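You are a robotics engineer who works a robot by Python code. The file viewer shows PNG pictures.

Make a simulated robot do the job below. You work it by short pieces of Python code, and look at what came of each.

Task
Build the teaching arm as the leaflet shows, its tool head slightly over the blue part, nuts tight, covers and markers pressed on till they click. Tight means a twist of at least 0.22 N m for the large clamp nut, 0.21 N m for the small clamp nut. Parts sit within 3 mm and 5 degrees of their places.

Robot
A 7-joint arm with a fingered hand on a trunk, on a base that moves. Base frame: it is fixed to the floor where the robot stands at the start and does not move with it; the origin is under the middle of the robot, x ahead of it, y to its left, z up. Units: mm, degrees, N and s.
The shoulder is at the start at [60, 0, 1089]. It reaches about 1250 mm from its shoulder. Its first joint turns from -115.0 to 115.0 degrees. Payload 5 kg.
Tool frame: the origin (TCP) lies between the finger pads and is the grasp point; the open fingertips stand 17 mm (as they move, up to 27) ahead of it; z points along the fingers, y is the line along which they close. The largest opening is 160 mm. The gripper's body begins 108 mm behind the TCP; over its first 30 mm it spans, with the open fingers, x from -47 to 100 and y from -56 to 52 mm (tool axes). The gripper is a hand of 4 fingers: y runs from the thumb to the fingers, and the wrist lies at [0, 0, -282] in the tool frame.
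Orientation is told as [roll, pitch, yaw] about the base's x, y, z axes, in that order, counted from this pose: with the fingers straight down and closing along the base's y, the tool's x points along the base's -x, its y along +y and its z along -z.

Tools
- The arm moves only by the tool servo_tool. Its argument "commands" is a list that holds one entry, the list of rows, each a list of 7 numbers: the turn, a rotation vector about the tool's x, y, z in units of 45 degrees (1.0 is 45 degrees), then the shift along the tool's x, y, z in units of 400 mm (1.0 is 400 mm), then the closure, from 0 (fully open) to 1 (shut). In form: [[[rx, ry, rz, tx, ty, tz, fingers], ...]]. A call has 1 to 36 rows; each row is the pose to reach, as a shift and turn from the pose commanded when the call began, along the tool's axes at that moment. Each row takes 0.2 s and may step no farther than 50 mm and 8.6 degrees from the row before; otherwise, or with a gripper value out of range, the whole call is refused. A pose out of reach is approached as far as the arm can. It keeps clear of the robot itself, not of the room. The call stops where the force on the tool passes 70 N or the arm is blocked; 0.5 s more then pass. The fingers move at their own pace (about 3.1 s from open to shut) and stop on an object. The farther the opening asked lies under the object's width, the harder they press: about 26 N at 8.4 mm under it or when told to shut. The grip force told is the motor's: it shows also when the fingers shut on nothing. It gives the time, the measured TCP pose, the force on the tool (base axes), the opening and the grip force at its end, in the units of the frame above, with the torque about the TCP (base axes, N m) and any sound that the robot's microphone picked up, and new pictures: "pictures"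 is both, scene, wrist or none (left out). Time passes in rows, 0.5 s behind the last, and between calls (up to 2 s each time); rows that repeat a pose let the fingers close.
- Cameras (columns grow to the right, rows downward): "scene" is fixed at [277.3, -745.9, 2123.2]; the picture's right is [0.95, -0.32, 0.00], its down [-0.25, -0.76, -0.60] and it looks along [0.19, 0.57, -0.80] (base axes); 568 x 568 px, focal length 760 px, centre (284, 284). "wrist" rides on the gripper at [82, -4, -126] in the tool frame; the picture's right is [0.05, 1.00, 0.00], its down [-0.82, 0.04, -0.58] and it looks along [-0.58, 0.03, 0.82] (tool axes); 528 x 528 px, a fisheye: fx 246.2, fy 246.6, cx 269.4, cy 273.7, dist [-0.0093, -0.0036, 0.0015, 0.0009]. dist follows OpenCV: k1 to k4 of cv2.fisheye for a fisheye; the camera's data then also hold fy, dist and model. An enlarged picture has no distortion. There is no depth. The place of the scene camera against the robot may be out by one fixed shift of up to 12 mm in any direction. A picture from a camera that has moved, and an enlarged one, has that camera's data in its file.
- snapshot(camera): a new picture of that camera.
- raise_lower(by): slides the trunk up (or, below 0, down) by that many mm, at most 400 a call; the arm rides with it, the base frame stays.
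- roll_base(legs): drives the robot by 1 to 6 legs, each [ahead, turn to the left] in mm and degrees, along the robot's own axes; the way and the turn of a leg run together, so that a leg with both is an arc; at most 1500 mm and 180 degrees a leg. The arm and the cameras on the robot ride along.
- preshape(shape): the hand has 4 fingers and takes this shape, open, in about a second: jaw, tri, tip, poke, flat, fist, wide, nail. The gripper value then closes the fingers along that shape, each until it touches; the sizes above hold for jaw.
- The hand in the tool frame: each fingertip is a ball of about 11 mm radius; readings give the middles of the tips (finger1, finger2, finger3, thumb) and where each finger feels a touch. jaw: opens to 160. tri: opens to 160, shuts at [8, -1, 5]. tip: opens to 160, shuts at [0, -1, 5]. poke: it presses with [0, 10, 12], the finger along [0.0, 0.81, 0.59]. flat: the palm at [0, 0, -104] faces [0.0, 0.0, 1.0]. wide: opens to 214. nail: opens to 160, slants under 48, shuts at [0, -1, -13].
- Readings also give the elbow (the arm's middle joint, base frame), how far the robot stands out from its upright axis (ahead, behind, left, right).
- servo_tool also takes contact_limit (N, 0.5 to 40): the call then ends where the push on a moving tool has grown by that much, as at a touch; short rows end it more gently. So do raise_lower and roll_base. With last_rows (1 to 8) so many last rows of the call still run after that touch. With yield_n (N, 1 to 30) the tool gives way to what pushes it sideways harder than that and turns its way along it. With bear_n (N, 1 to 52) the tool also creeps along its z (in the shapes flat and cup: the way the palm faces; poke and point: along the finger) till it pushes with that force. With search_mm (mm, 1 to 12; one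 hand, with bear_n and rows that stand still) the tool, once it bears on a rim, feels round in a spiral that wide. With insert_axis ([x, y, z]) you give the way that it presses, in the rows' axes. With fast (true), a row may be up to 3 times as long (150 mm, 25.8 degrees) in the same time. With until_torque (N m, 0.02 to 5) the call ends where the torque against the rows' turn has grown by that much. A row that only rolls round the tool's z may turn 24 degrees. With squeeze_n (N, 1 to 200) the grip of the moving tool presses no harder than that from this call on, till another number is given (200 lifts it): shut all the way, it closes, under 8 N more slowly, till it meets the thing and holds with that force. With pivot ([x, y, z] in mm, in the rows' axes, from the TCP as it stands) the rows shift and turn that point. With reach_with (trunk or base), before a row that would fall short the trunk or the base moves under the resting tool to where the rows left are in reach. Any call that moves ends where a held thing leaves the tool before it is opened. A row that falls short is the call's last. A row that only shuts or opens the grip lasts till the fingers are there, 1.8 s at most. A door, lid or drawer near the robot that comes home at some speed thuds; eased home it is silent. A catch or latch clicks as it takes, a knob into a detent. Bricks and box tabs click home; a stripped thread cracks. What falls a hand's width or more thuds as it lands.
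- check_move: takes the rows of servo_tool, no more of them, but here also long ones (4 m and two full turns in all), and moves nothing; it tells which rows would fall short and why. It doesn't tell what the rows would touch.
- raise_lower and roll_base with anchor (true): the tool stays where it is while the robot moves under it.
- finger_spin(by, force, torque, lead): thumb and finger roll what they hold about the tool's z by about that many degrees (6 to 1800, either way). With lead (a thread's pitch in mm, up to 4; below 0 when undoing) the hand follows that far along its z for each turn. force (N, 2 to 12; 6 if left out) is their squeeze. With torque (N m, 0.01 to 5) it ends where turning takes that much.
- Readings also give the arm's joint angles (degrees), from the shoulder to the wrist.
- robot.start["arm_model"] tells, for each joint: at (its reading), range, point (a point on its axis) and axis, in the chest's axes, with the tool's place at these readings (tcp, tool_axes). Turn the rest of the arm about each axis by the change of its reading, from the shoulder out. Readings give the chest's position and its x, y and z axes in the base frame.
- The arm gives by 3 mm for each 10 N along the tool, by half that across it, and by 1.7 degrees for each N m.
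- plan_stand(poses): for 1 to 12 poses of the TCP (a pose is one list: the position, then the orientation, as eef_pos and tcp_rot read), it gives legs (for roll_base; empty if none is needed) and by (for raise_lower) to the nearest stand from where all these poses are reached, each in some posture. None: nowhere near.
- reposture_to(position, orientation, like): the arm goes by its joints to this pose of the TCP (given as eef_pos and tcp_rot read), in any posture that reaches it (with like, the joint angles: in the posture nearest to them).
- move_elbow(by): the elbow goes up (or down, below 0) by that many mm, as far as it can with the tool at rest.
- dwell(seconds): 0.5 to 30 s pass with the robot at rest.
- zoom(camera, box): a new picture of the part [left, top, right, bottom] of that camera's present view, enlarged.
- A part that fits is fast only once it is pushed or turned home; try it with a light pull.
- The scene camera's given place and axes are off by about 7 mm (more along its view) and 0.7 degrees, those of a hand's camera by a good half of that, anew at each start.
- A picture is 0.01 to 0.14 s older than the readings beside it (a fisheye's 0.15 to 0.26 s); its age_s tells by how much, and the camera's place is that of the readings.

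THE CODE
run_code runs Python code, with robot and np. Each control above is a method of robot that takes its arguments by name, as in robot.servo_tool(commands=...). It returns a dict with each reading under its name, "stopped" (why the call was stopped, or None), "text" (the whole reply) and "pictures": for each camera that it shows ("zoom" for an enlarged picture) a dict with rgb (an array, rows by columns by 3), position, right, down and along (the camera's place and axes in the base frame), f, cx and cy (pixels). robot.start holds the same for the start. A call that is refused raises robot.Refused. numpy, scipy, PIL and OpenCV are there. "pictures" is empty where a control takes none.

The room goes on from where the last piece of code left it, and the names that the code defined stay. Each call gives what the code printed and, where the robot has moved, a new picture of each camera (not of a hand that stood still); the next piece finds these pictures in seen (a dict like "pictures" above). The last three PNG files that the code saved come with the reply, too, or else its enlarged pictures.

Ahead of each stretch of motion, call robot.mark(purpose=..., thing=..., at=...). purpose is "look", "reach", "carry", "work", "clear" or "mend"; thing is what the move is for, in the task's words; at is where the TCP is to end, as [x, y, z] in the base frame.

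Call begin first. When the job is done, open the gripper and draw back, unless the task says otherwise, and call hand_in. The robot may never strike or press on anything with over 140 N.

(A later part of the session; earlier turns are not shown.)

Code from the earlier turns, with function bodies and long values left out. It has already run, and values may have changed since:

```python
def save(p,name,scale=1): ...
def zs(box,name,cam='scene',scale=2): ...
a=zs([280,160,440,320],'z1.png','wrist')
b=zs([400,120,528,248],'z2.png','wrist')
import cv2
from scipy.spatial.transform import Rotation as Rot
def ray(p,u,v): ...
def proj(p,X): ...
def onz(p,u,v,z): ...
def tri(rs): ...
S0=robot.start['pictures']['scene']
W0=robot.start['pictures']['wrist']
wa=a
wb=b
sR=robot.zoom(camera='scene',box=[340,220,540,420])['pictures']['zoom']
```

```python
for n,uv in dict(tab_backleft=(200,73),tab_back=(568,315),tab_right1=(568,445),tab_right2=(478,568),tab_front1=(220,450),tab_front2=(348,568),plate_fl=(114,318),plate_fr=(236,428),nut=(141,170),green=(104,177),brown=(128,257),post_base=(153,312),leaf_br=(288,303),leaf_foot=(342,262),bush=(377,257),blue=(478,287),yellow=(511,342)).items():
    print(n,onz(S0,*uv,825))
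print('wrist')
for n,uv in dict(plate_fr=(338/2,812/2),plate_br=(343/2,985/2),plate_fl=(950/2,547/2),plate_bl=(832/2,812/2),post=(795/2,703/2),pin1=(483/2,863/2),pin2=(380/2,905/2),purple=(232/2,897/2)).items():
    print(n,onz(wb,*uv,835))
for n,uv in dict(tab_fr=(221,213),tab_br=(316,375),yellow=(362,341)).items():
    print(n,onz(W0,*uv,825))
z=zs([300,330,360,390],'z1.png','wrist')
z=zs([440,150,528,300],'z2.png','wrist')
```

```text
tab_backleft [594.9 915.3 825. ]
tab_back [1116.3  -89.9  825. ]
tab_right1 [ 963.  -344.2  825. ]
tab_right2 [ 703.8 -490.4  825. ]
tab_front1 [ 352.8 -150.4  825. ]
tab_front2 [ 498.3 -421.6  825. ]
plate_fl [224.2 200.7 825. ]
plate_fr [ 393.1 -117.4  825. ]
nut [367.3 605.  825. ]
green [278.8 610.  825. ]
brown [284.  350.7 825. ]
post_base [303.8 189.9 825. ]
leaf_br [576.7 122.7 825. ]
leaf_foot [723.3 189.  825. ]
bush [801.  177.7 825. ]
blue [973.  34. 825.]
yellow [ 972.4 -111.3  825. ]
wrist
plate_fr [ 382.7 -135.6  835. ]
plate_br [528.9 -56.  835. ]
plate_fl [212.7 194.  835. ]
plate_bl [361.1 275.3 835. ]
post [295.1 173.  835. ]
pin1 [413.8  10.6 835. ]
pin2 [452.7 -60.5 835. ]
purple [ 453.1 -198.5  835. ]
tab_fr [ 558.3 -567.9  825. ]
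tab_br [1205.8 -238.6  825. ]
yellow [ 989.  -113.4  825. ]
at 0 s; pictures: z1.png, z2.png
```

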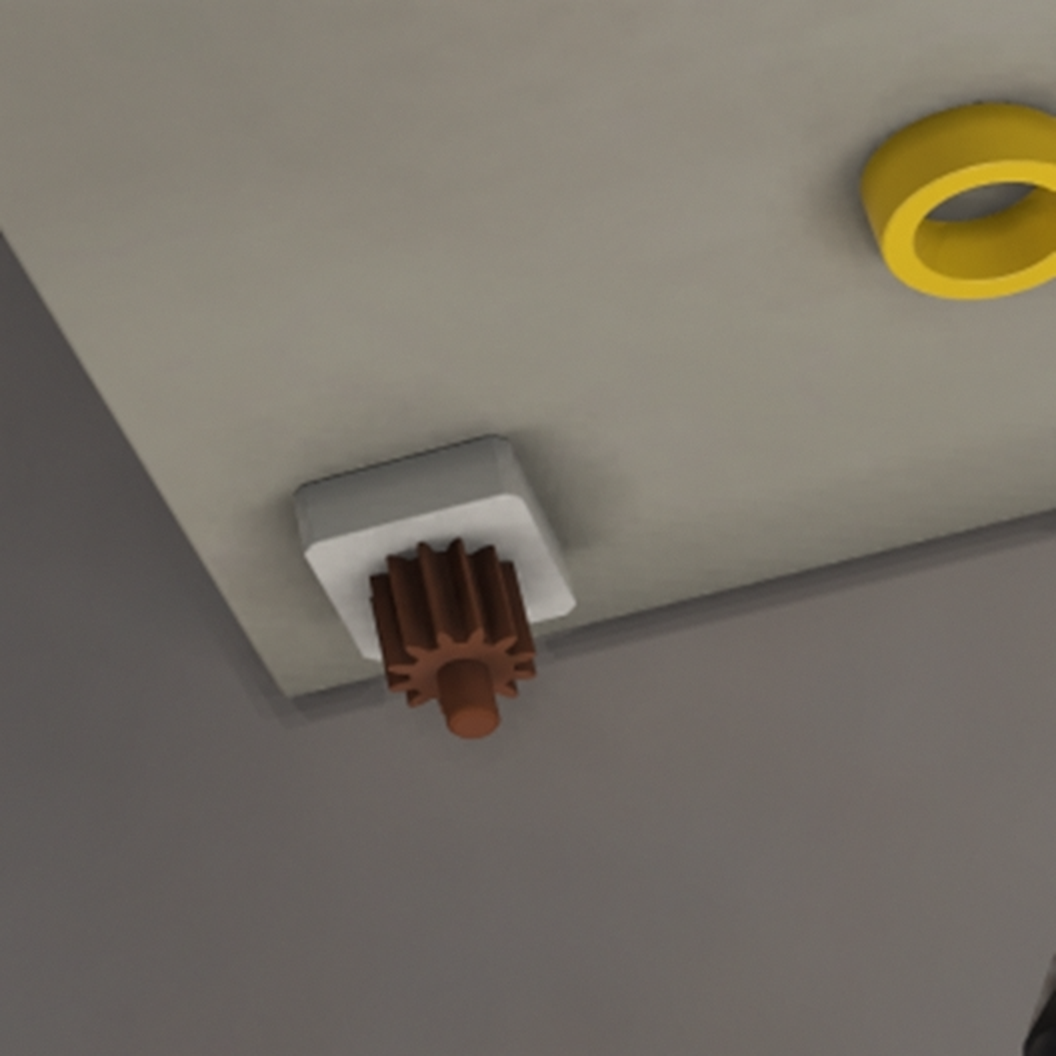

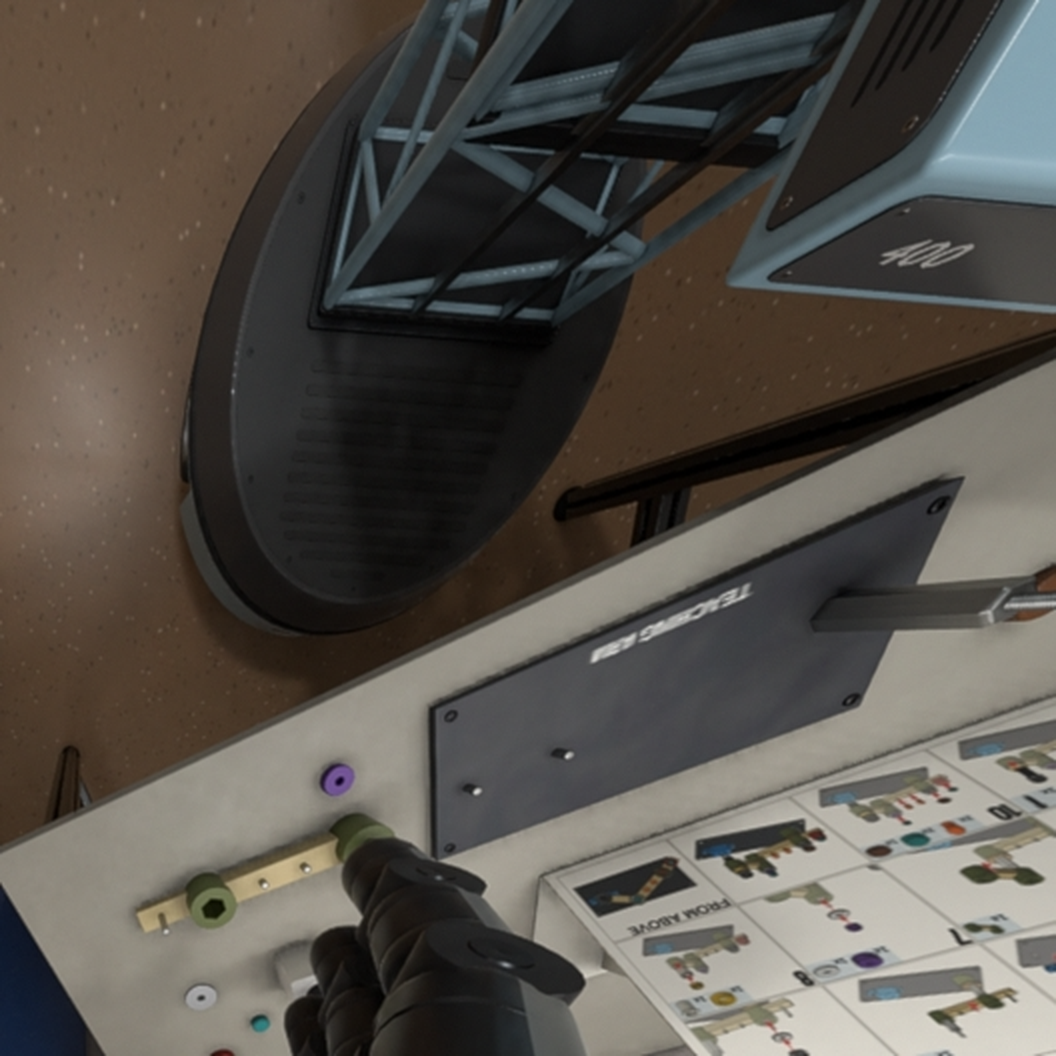

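```python
sBl=zs([435,235,530,330],'z1.png')
sW=zs([180,40,568,428],'z2.png')
R0=np.diag([-1.,1,-1])
def Rof(rpy): return Rot.from_euler('xyz',rpy,degrees=True).as_matrix()@R0
def rpyof(R): return Rot.from_matrix(R@R0.T).as_euler('xyz',degrees=True)
def Ryaw(y): return Rof([0,0,y])
st=robot.start
def rows_for(poses,p0=None,Rb=None):
    p0=np.array(st['eef_pos'],float) if p0 is None else p0
    Rb=Rof(st['tcp_rot']) if Rb is None else Rb
    out=[]
    for p,R,g in poses:
        rv=Rot.from_matrix(Rb.T@R).as_rotvec(degrees=True)/45
        t=Rb.T@(np.array(p,float)-p0)/400
        out.append([*map(float,rv),*map(float,t),float(g)])
    return out
for nm,p,y in [('blue',[973,34,850],-40),('yellow',[972,-111,845],0),('post',[300,180,1010],28),('cw',[245,225,930],28),('spacer',[279,600,860],60),('pins',[433,-25,860],-62)]:
    r=robot.check_move(commands=[rows_for([(p,Ryaw(y),0)])])
    print(nm,r['text'])
```

```text
blue every row is in reach
fingertips at the last pose, as now bent (base frame): [[1008.0, 120.0, 842.0], [1031.0, 101.0, 842.0], [1054.0, 82.0, 842.0], [914.0, -38.0, 846.0]]
yellow every row is in reach
fingertips at the last pose, as now bent (base frame): [[942.0, -23.0, 838.0], [972.0, -23.0, 838.0], [1002.0, -23.0, 838.0], [972.0, -205.0, 841.0]]
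post every row is in reach
fingertips at the last pose, as now bent (base frame): [[231.0, 244.0, 1002.0], [258.0, 258.0, 1002.0], [284.0, 272.0, 1002.0], [343.0, 97.0, 1006.0]]
cw would fall short: row 1 (row 1: joint 4 at its end (1 is at the shoulder); short by 314.0 mm and 12.0 degrees; the last pose is in reach with the trunk moved by -100.0 mm; with reach_with the robot looks for a place from which the rows are in reach)
fingertips at the last pose, as now bent (base frame): [[176.0, 289.0, 922.0], [203.0, 303.0, 922.0], [229.0, 317.0, 922.0], [288.0, 142.0, 925.0]]
spacer every row is in reach
fingertips at the last pose, as now bent (base frame): [[186.0, 617.0, 852.0], [201.0, 643.0, 852.0], [216.0, 669.0, 852.0], [359.0, 552.0, 855.0]]
pins every row is in reach
fingertips at the last pose, as now bent (base frame): [[498.0, 42.0, 853.0], [512.0, 15.0, 853.0], [526.0, -11.0, 853.0], [352.0, -70.0, 856.0]]
at 0 s; pictures: scene, wrist, z1.png, z2.png
```

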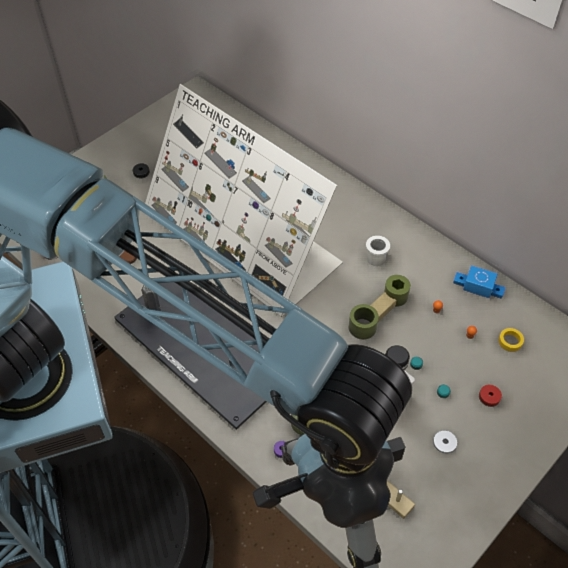

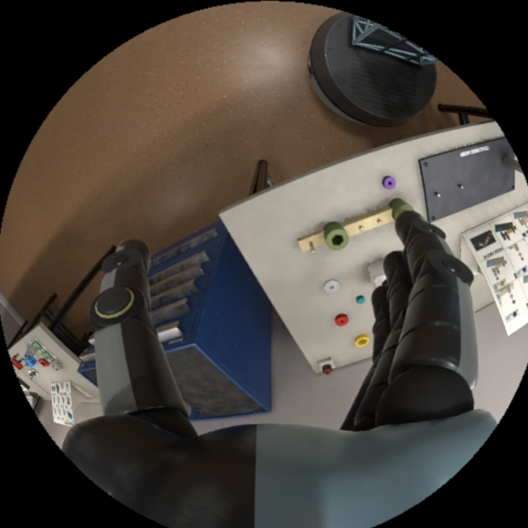

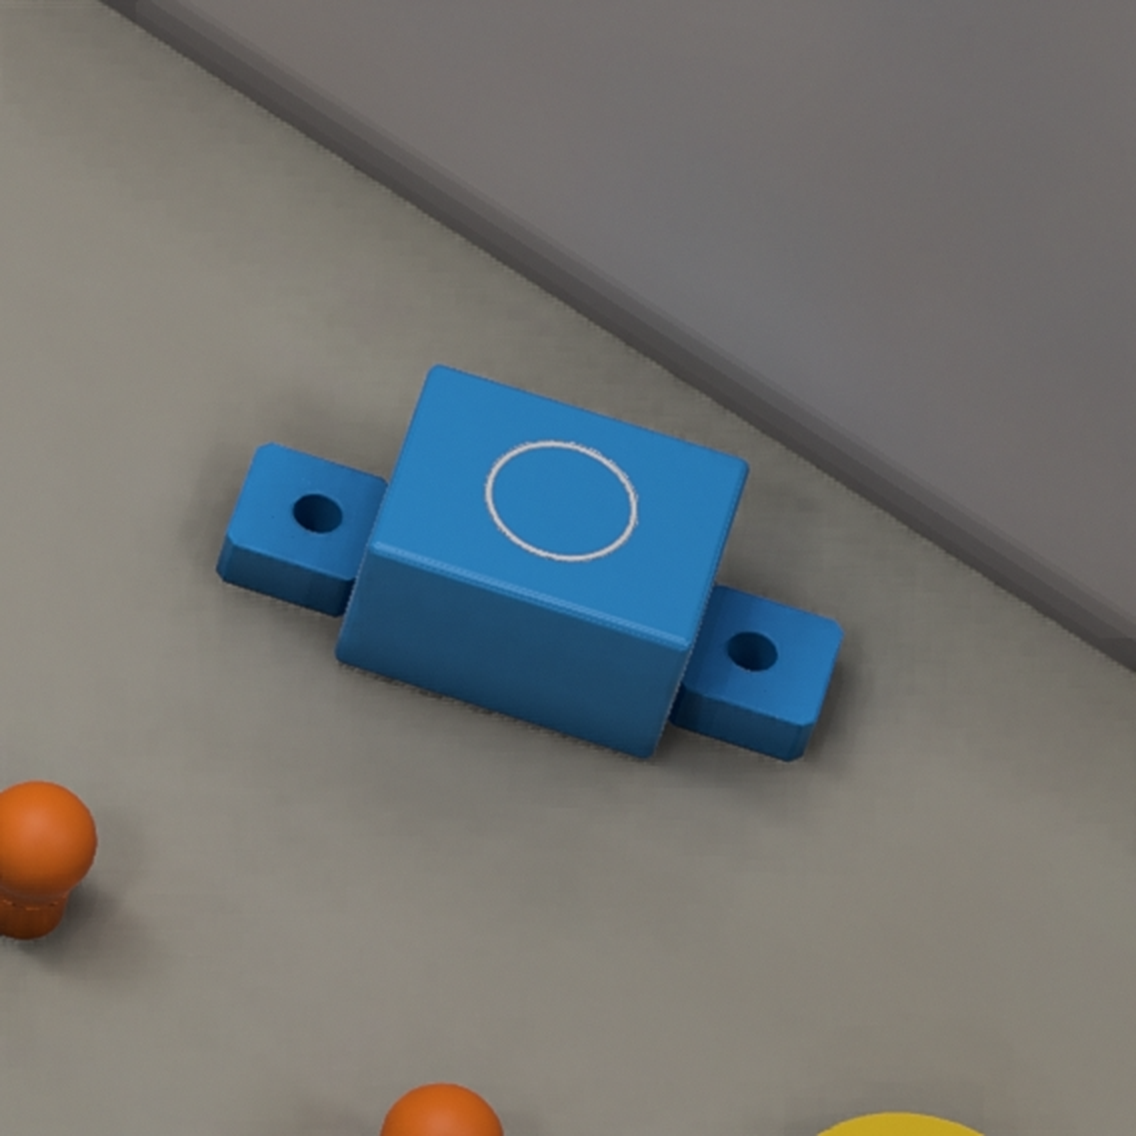

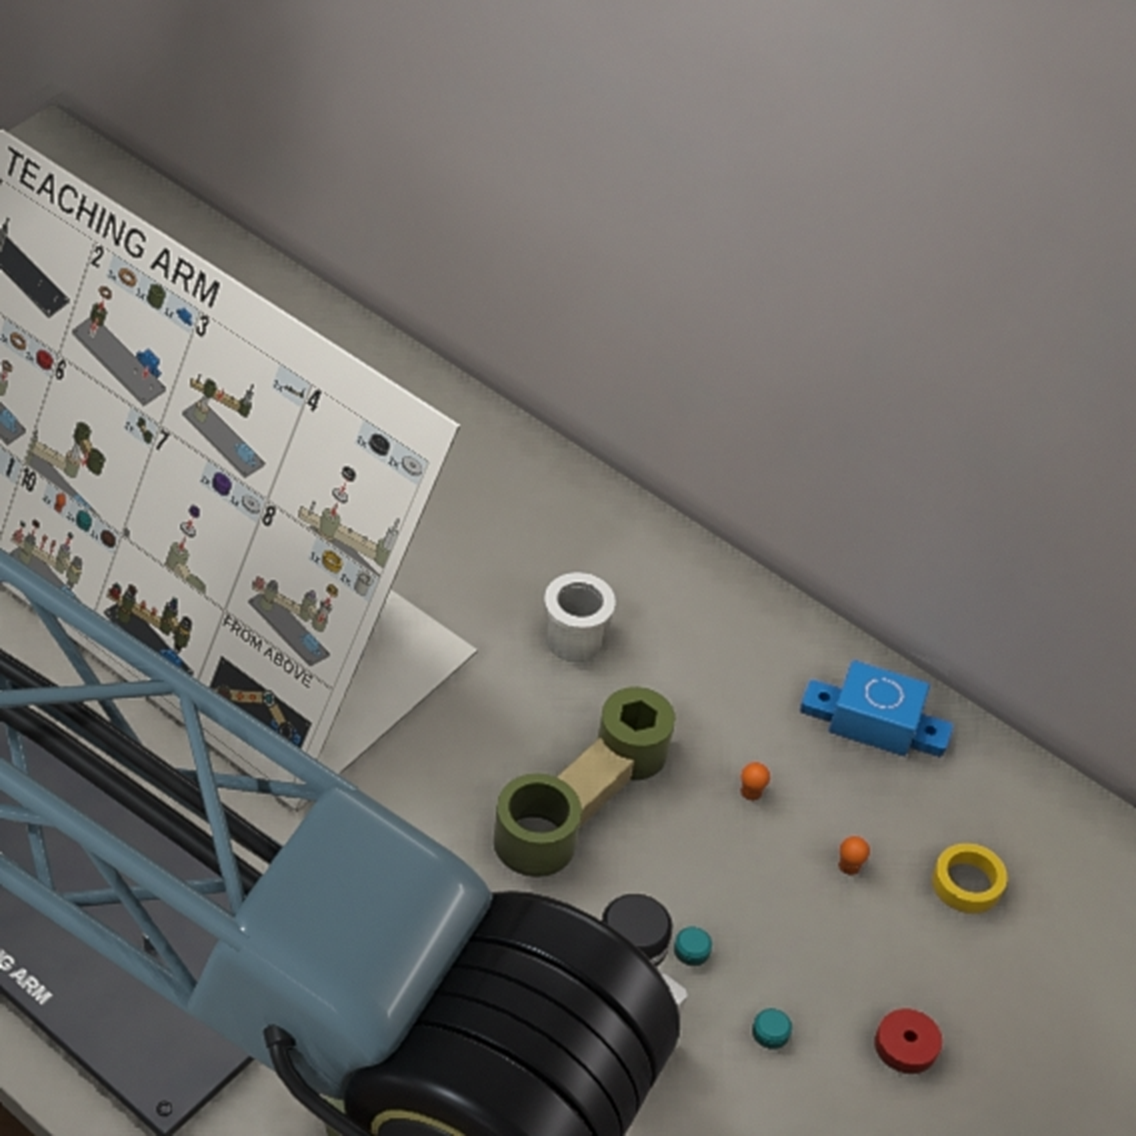

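```python
zt=828
def P2(p,u,v,z): return onz(p,u/2,v/2,z)
e1=P2(sBl,100,0,zt);e2=P2(sBl,1136,672,zt);print(e1,e2,np.degrees(np.arctan2(*(e2-e1)[[1,0]])))
ed=np.array([np.cos(np.radians(27.5)),np.sin(np.radians(27.5)),0]);el=np.array([-ed[1],ed[0],0])
print('edge depth',e1@ed,e2@ed)
b1=P2(sBl,337,660,zt);b2=P2(sBl,652,759,zt);print('blue bottom',b1,b2,np.linalg.norm(b2-b1),np.degrees(np.arctan2(*(b2-b1)[[1,0]])))
def height(p,u,v,xy):
    o,d=ray(p,u/2,v/2);t=((np.array(xy[:2])-o[:2])@d[:2])/(d[:2]@d[:2]);return o+t*d
print(height(sBl,688,648,b2),height(sBl,370,548,b1))
h=height(sBl,688,648,b2)[2]
for uv in [(435,364),(750,463),(688,648),(370,548),(561,500)]: q=P2(sBl,*uv,h);print(q,q@ed)
for uv in [(318,513),(752,652)]: print(P2(sBl,*uv,zt+14))
# leaflet
br=P2(sW,300,808,zt);print('br',br,br@ed,br@el)
o,d=ray(sW,459/2,428/2);t=(br@el-o@el)/(d@el);tr=o+t*d;print('tr',tr,tr@ed)
o,d=ray(S0,180,84);t=(tr[2]-o[2])/d[2];tl=o+t*d;print('tl',tl,tl@ed,tl@el)
print('bush',P2(sW,576,635,zt),height(sW,580,600,P2(sW,576,635,zt)))
```

```text
[964.8 186.8 828. ] [1070.5  -12.6  828. ] -62.07827175969939
edge depth 942.0428713817344 943.7037399698397
blue bottom [937.8  34.6 828. ] [980.5  -2.4 828. ] 56.4697385935076 -40.91075005550034
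[979.9  -1.8 860.4] [937.5  34.9 860.7]
[967.   68.2 860.4] 889.1779018863928
[1009.2   30.8  860.4] 909.4000025462694
[979.9  -1.8 860.4] 868.3345902555926
[937.7  35.1 860.4] 847.9015268873693
[974.   34.  860.4] 879.6622267517663
[942.   56.4 842. ]
[1000.3    4.7  842. ]
br [554.8  93.2 828. ] 535.1472609126074 -173.4716020520089
tr [ 683.8  160.4 1101.6] 680.6509271089965
tl [ 478.4  539.6 1101.6] 673.535876296952 257.7036208968941
bush [799.5 176.  828. ] [798.5 176.6 868.6]
at 0 s; pictures: none, as the robot has not moved
```

```python
from scipy.ndimage import gaussian_filter1d
LOG=[]
def show(r):
    print('t',r['t'],'pos',r['eef_pos'],'rot',r['tcp_rot'],'F',r['ft_force'],'T',r['ft_torque'],'w',r['grip_width'],'gf',r['grasp_force'],'stopped',r['stopped'])
    skip=('t:','eef_pos','tcp_rot','ft_force','ft_torque','grip_width','grasp_force','elbow','trunk travel','robot x','stands out','chest','shape')
    for l in r['text'].split('\n'):
        if not l.startswith(skip): print('   ',l)
def upd(r,quiet=False):
    global st
    st=r;LOG.append({k:v for k,v in r.items() if k!='pictures'})
    if not quiet: show(r)
    return r
def clo(w): return float(np.clip(1-w/160,0,1))
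def pose_R(yaw,lean=(0,0)):
    # lean: rotation vector (deg) about base x,y applied after yaw
    return Rot.from_rotvec([lean[0],lean[1],0],degrees=True).as_matrix()@Ryaw(yaw)
def cur():
    R=Rof(st['tcp_rot']);zv=R[:,2];ax=np.cross([0,0,-1],zv);s=np.linalg.norm(ax)
    lean=np.degrees(np.arcsin(s))*ax/s if s>1e-9 else np.zeros(3)
    Ry=Rot.from_rotvec(lean,degrees=True).as_matrix().T@R
    yaw=rpyof(Ry)[2]
    yaw=yaw+360*round((YAW[0]-yaw)/360)
    return np.array([*st['eef_pos'],yaw,lean[0],lean[1]],float)
YAW=[0.]
def wp(p,yaw,lean=(0,0)): return np.array([*p,yaw,*lean],float)
def path(ws,v=46,w=8.0,blend=25,acc=3,start=None):
    W=np.array([cur() if start is None else start]+list(ws))
    D=np.diff(W,axis=0)
    L=np.maximum(np.linalg.norm(D[:,:3],axis=1),np.linalg.norm(D[:,3:],axis=1)*v/w)+1e-6
    s=np.r_[0,np.cumsum(L)];n=max(int(s[-1]*2),20);ss=np.linspace(0,s[-1],n)
    P=np.stack([np.interp(ss,s,W[:,k]) for k in range(6)],1)
    if len(W)>2 and blend>0:
        sg=blend/(ss[1]-ss[0]);m=min(int(4*sg)+1,n-1)
        E=np.r_[2*P[0]-P[m:0:-1],P,2*P[-1]-P[-2:-m-2:-1]]
        P=gaussian_filter1d(E,sg,axis=0,mode='nearest')[m:m+n];P[-1]=W[-1]
    D=np.diff(P,axis=0);L=np.maximum(np.linalg.norm(D[:,:3],axis=1),np.linalg.norm(D[:,3:],axis=1)*v/w)+1e-9
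    s=np.r_[0,np.cumsum(L)]
    for N in range(1,200):
        k=np.arange(N)+1;prof=np.minimum(1,np.minimum(k/acc,(N+1-k)/(acc+1)))
        if prof.sum()*v>=s[-1]: break
    t=np.cumsum(prof)/prof.sum()*s[-1]
    return np.stack([np.interp(t,s,P[:,k]) for k in range(6)],1)
G=[0.]
def mkrows(P,g=None,hold=0):
    g=G[0] if g is None else g
    gs=list(g) if hasattr(g,'__len__') else [g]*len(P)
    poses=[(q[:3],pose_R(q[3],q[4:]),gg) for q,gg in zip(P,gs)]
    poses+= [poses[-1]]*hold
    return rows_for(poses),gs[-1]
def go(ws,g=None,v=46,w=8.0,blend=25,acc=3,hold=0,dry=False,gfrom=0,**kw):
    P=path(ws,v,w,blend,acc)
    if gfrom and g is not None: g=[G[0] if i<gfrom else g for i in range(len(P))]
    rows,gl=mkrows(P,g,hold)
    if dry:
        print(len(rows),robot.check_move(commands=[rows[:36]])['text'].split('\n')[0]);return P
    r=robot.servo_tool(commands=[rows],**kw);G[0]=gl;YAW[0]=P[-1][3]
    return upd(r)
def leanto(az,deg):
    # wrist leans toward azimuth az
    return (-deg*np.sin(np.radians(az)),deg*np.cos(np.radians(az)))
print(pose_R(0,leanto(0,10))[:,2])
tgt=wp([915,-5,1000],-221,leanto(229,7))
P=go([tgt],dry=True)
```

```text
[-0.2  0.  -1. ]
31 would fall short: row 25, 26, 27, 28, 29, 30, 31 (row 25: joint 7 at its end (1 is at the shoulder); short by 4.0 mm and 55.0 degrees; another posture of the arm reaches the last pose; with reach_with the robot looks for a place from which the rows are in reach)
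at 0 s; pictures: scene, wrist
```

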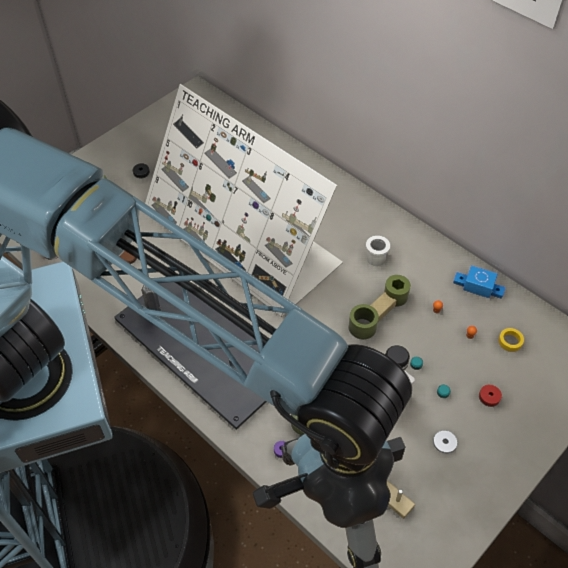

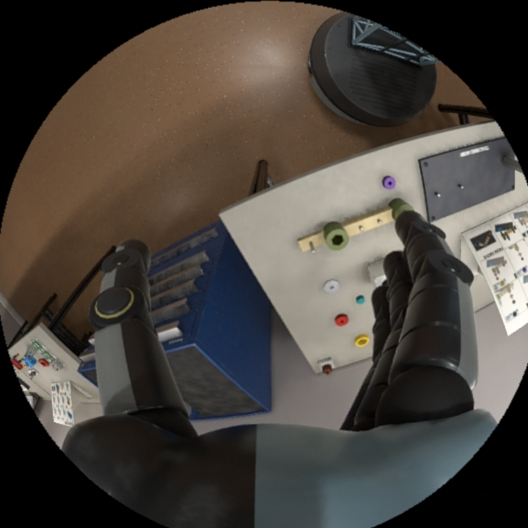

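```python
def rows_for(poses,p0=None,Rb=None):
    p0=np.array(st['eef_pos'],float) if p0 is None else p0
    Rb=Rof(st['tcp_rot']) if Rb is None else Rb
    out=[];prev=np.zeros(3)
    for p,R,g in poses:
        rv=Rot.from_matrix(Rb.T@R).as_rotvec(degrees=True);n=np.linalg.norm(rv)
        if n>90:
            alt=rv*(n-360)/n
            if np.linalg.norm(alt-prev)<np.linalg.norm(rv-prev): rv=alt
        prev=rv
        t=Rb.T@(np.array(p,float)-p0)/400
        out.append([*map(float,rv/45),*map(float,t),float(g)])
    return out
P=go([tgt],dry=True)
print(P[[0,10,20,23,24,25,30]])
P=go([wp([915,-5,1000],139,leanto(229,7))],dry=True)
P=go([wp([915,-5,1000],-170,leanto(229,7))],dry=True)
```

```text
31 every row is in reach
[[ 442.8 -458.5 1207.8   -2.6    0.2   -0.2]
 [ 604.8 -302.9 1136.5  -77.5    1.9   -1.7]
 [ 772.5 -141.9 1062.7 -155.1    3.7   -3.3]
 [ 822.8  -93.6 1040.6 -178.4    4.3   -3.7]
 [ 839.6  -77.5 1033.2 -186.1    4.5   -3.9]
 [ 856.3  -61.4 1025.8 -193.9    4.6   -4. ]
 [ 915.    -5.  1000.  -221.     5.3   -4.6]]
20 would fall short: row 16, 17, 18, 19, 20 (row 16: joint 7 at its end (1 is at the shoulder); short by 5.0 mm and 1.0 degrees; another posture of the arm reaches the last pose; with reach_with the robot looks for a place from which the rows are in reach)
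24 every row is in reach
at 0 s; pictures: scene, wrist
```

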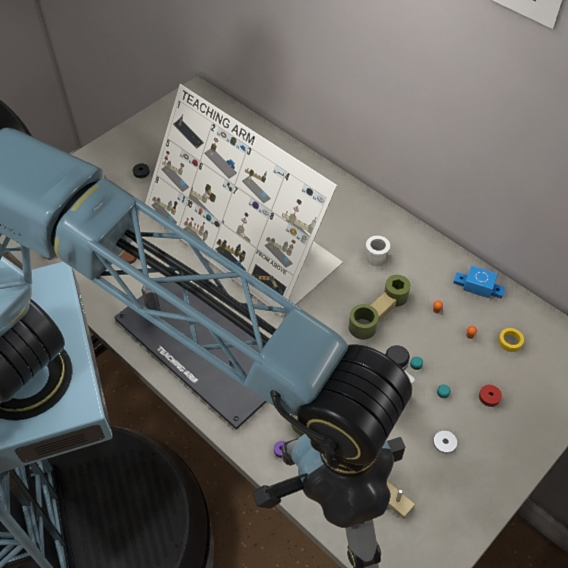

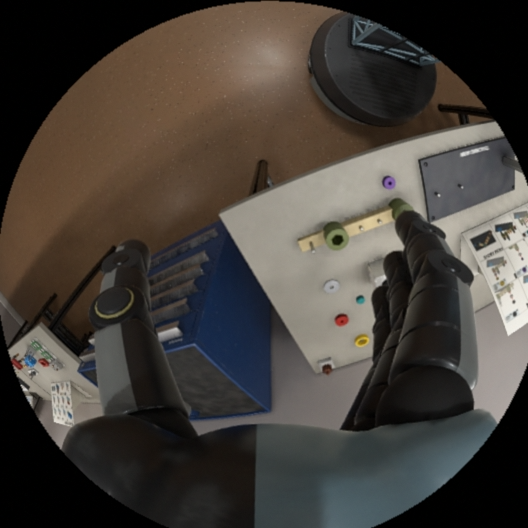

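```python
def camnow(cam): return robot.snapshot(camera=cam)['pictures'][cam]
def zat(cam,X,half=44,base=None):
    base=base or camnow(cam)
    n=base['rgb'].shape[0];u,v=proj(base,X)[0]
    u=float(np.clip(u,half,n-half));v=float(np.clip(v,half,n-half))
    return robot.zoom(camera=cam,box=[round(u-half),round(v-half),round(u-half)+2*half,round(v-half)+2*half])['pictures']['zoom']
T0={}
for n,X in dict(purple=(453,-198,840),washer=(746,-277,832),red=(869,-219,842),teal=(792,-180,842),yellow=(980,-112,840),pins=(433,-25,850),sfr=(390,-120,838),sbr=(515,-50,838),sfl=(228,185,838),sbl=(355,258,838),hub=(600,-310,860),p2=(560,-230,860),post=(298,178,950)).items():
    T0[n]=zat('wrist',X,32,W0)
robot.mark(purpose='reach',thing='blue part',at=[974,34,850])
upd(robot.preshape(shape='tri'))
r=go([tgt],g=clo(70))
```

```text
t 0.9 pos [437.2, -463.9, 1210.3] rot [0.1, -0.1, 0.0] F [-0.1, -0.2, 0.0] T [0.02, 0.02, 0.01] w 160.0 gf 0.0 stopped None
    fingertips: [[30.3, 90.3, 7.5], [-0.7, 89.3, 7.1], [-29.7, 122.0, -14.5], [0.1, -92.7, 3.2]]
    joint angles: [55.1, 11.6, 4.9, 93.4, -0.9, 75.0, -140.1]
t 7.7 pos [915.5, -5.7, 998.2] rot [-7.0, -0.3, 138.9] F [0.6, -0.3, 1.1] T [0.0, 0.01, 0.0] w 69.9 gf 0.0 stopped None
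    fingertips: [[31.0, 45.3, 5.8], [0.0, 45.1, 5.4], [-29.2, 124.8, -15.1], [-0.5, -47.4, 3.8]]
    joint angles: [-7.4, 47.2, -18.5, 65.1, 21.1, 66.6, 118.2]
    joints allow a turn about the tool's z of: [60.0, -330.0]
at 8 s; pictures: scene, wrist, 042_zoom.png, 043_zoom.png, 044_zoom.png
```

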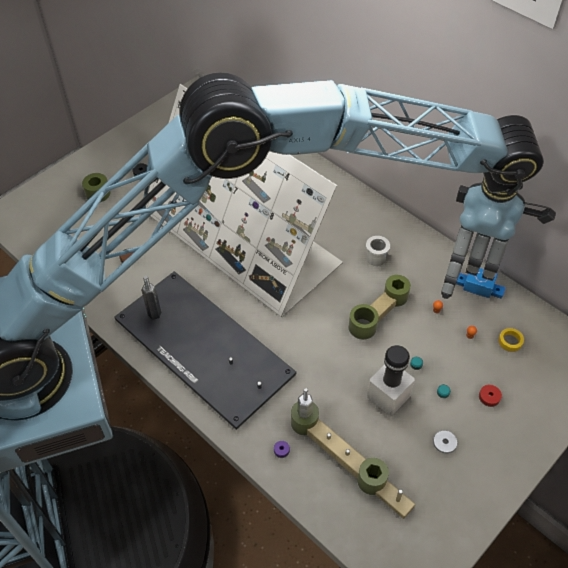

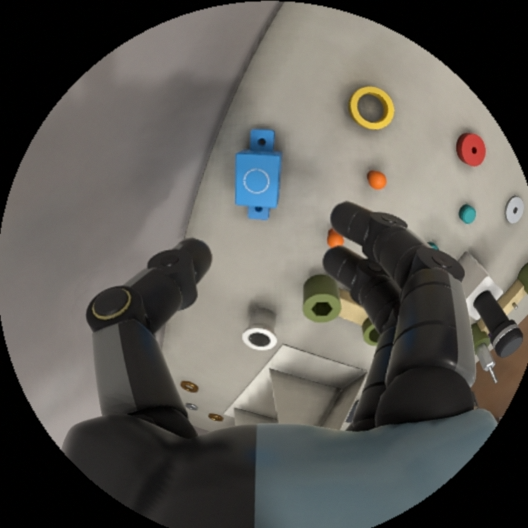

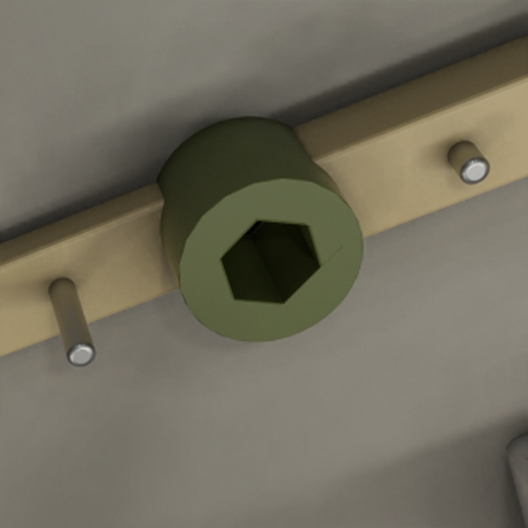

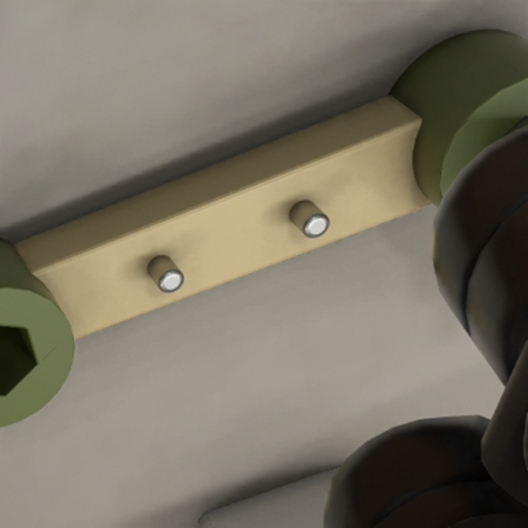

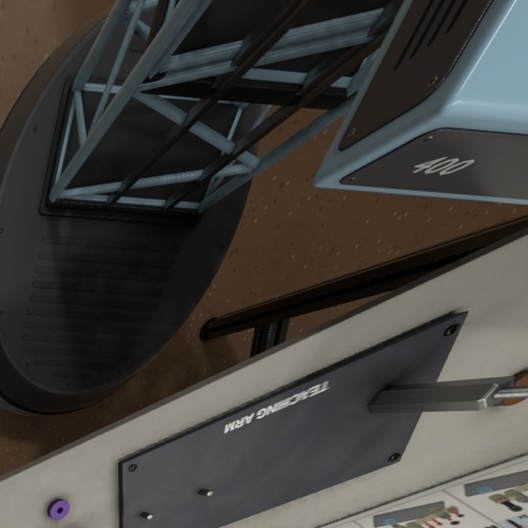

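```python
S1=seen['scene'];W1=seen['wrist'];st1=st
w1a=zs([165,365,245,445],'z1.png','wrist')
s1a=zs([40,140,200,300],'z2.png')
s1b=zs([105,255,305,435],'z3.png')
```

```text
at 8 s; pictures: z1.png, z2.png, z3.png
```

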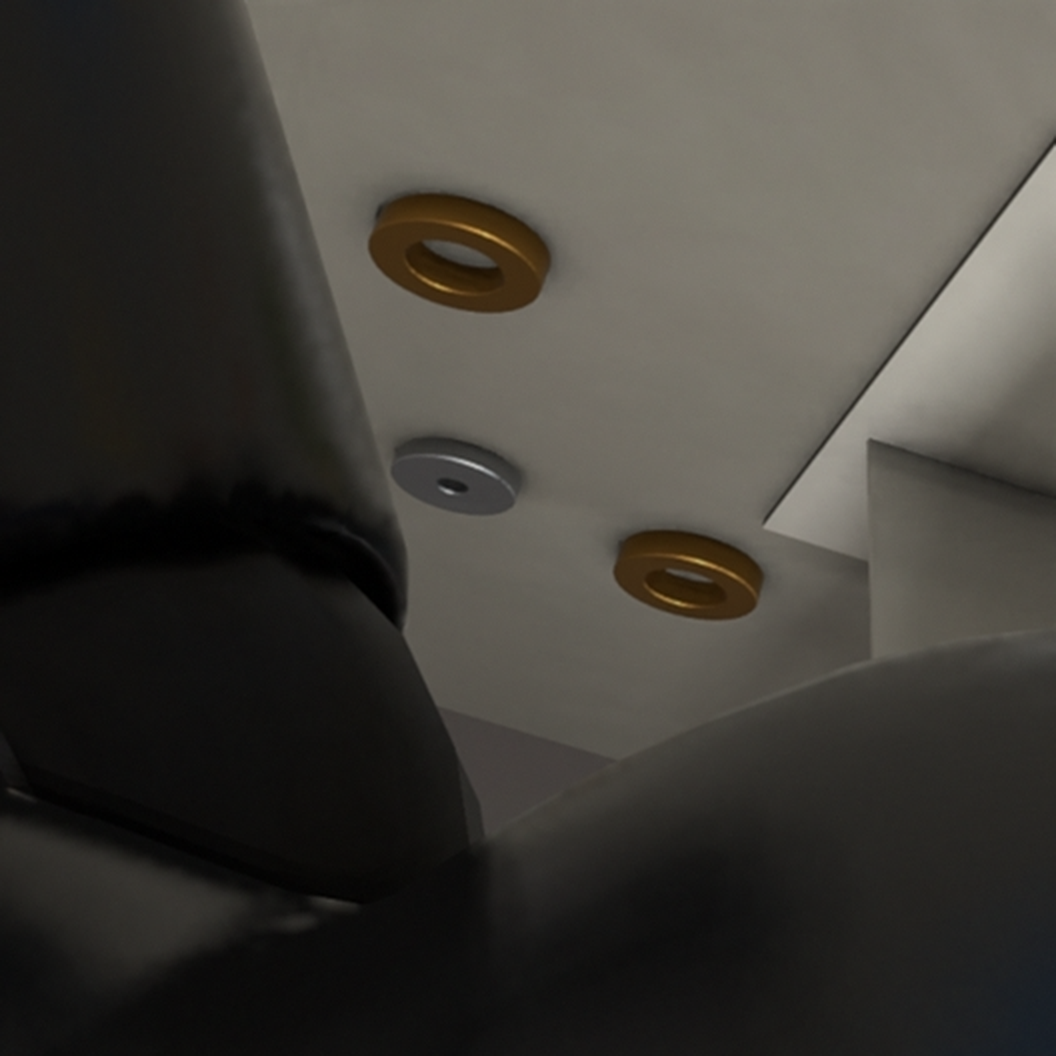

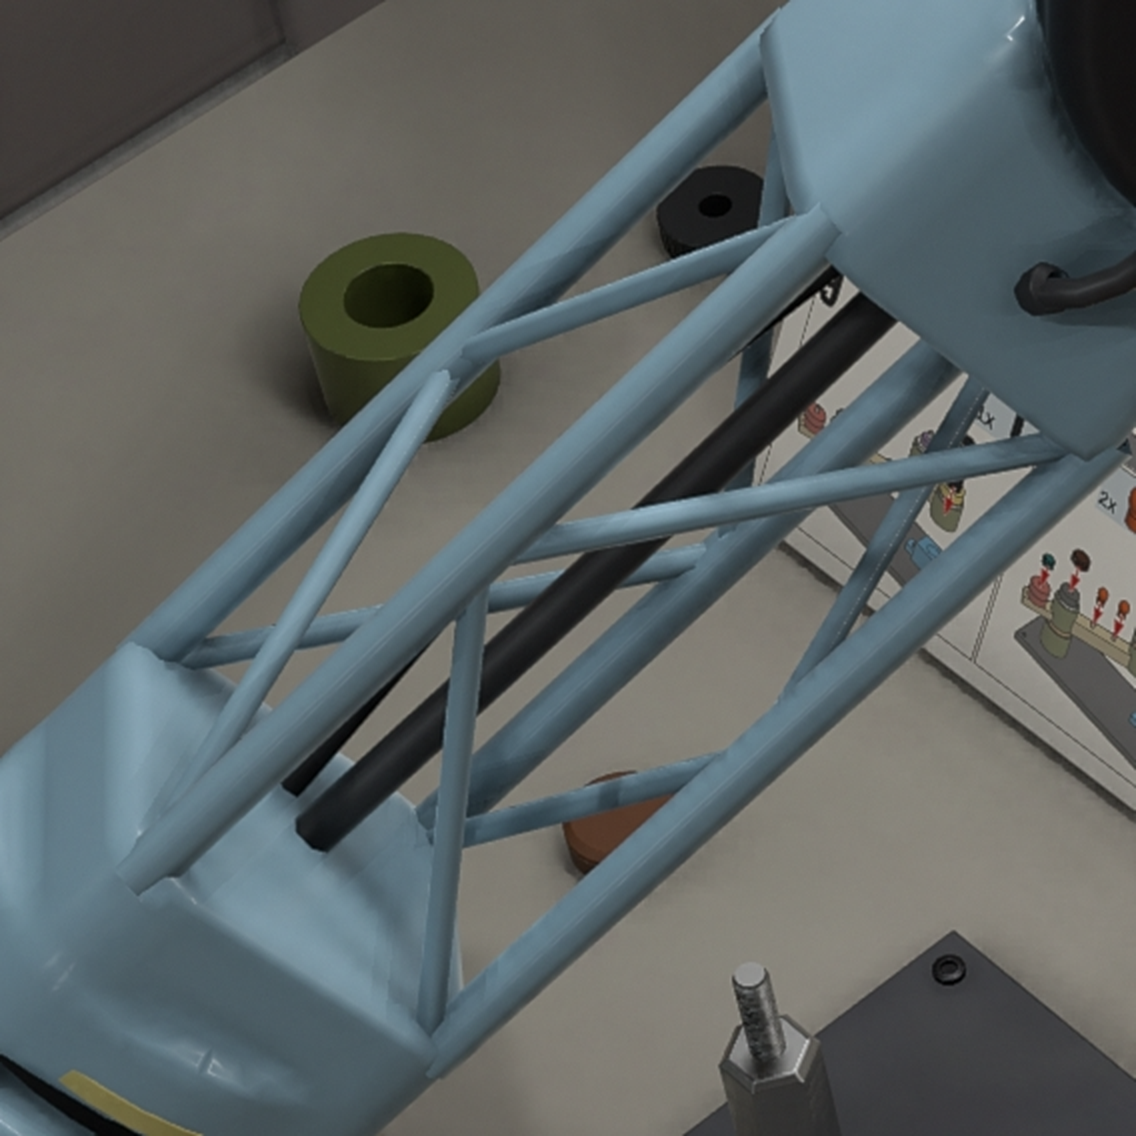

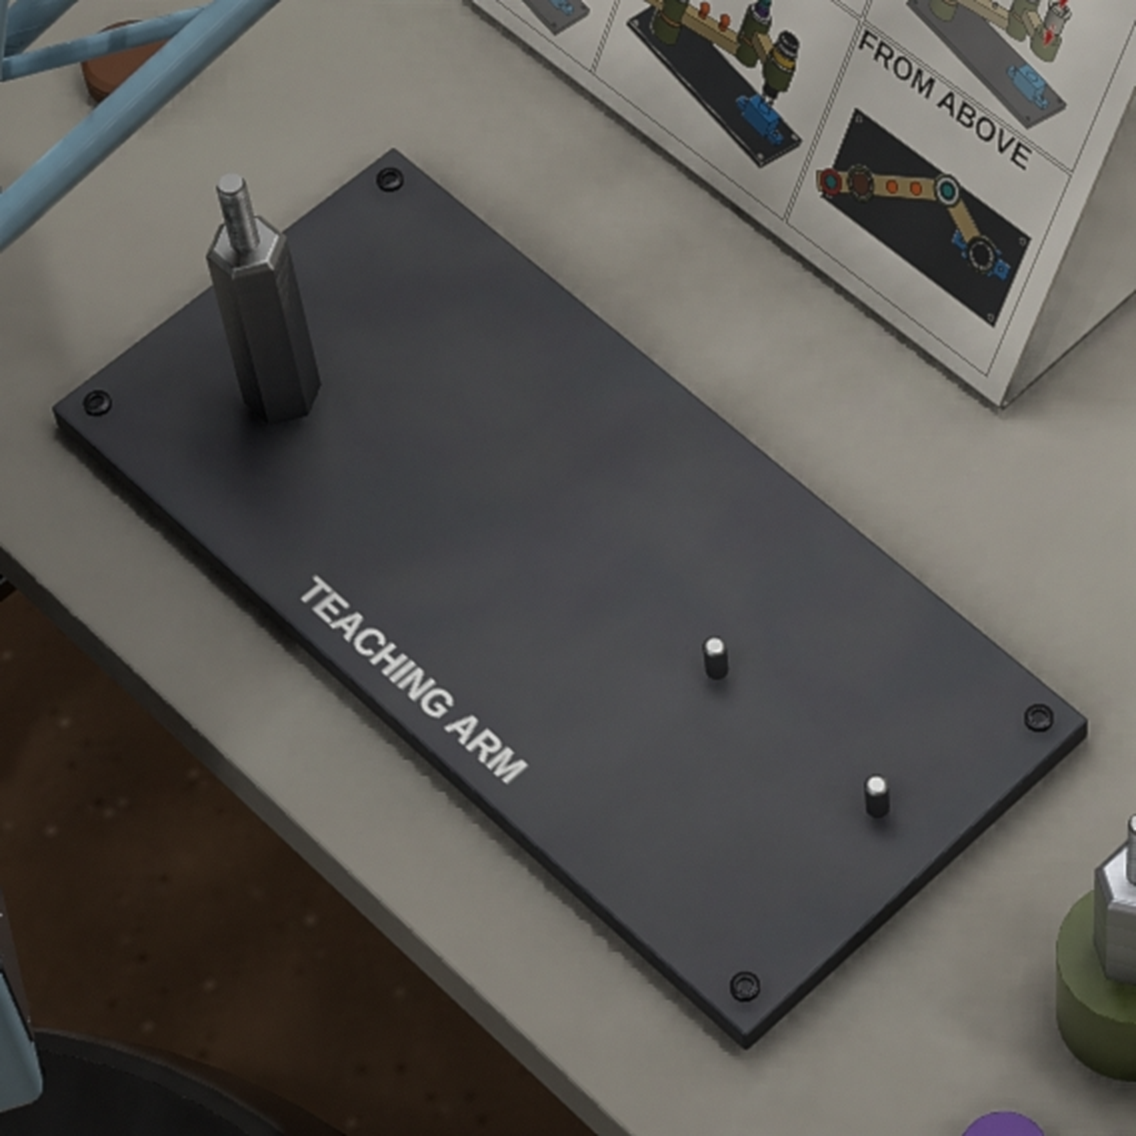

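```python
s1top=zs([225,235,315,325],'z1.png')
s1arm=zs([280,378,420,518],'z2.png')
s1tool=zs([345,330,440,425],'z3.png')
```

```text
at 8 s; pictures: z1.png, z2.png, z3.png
```

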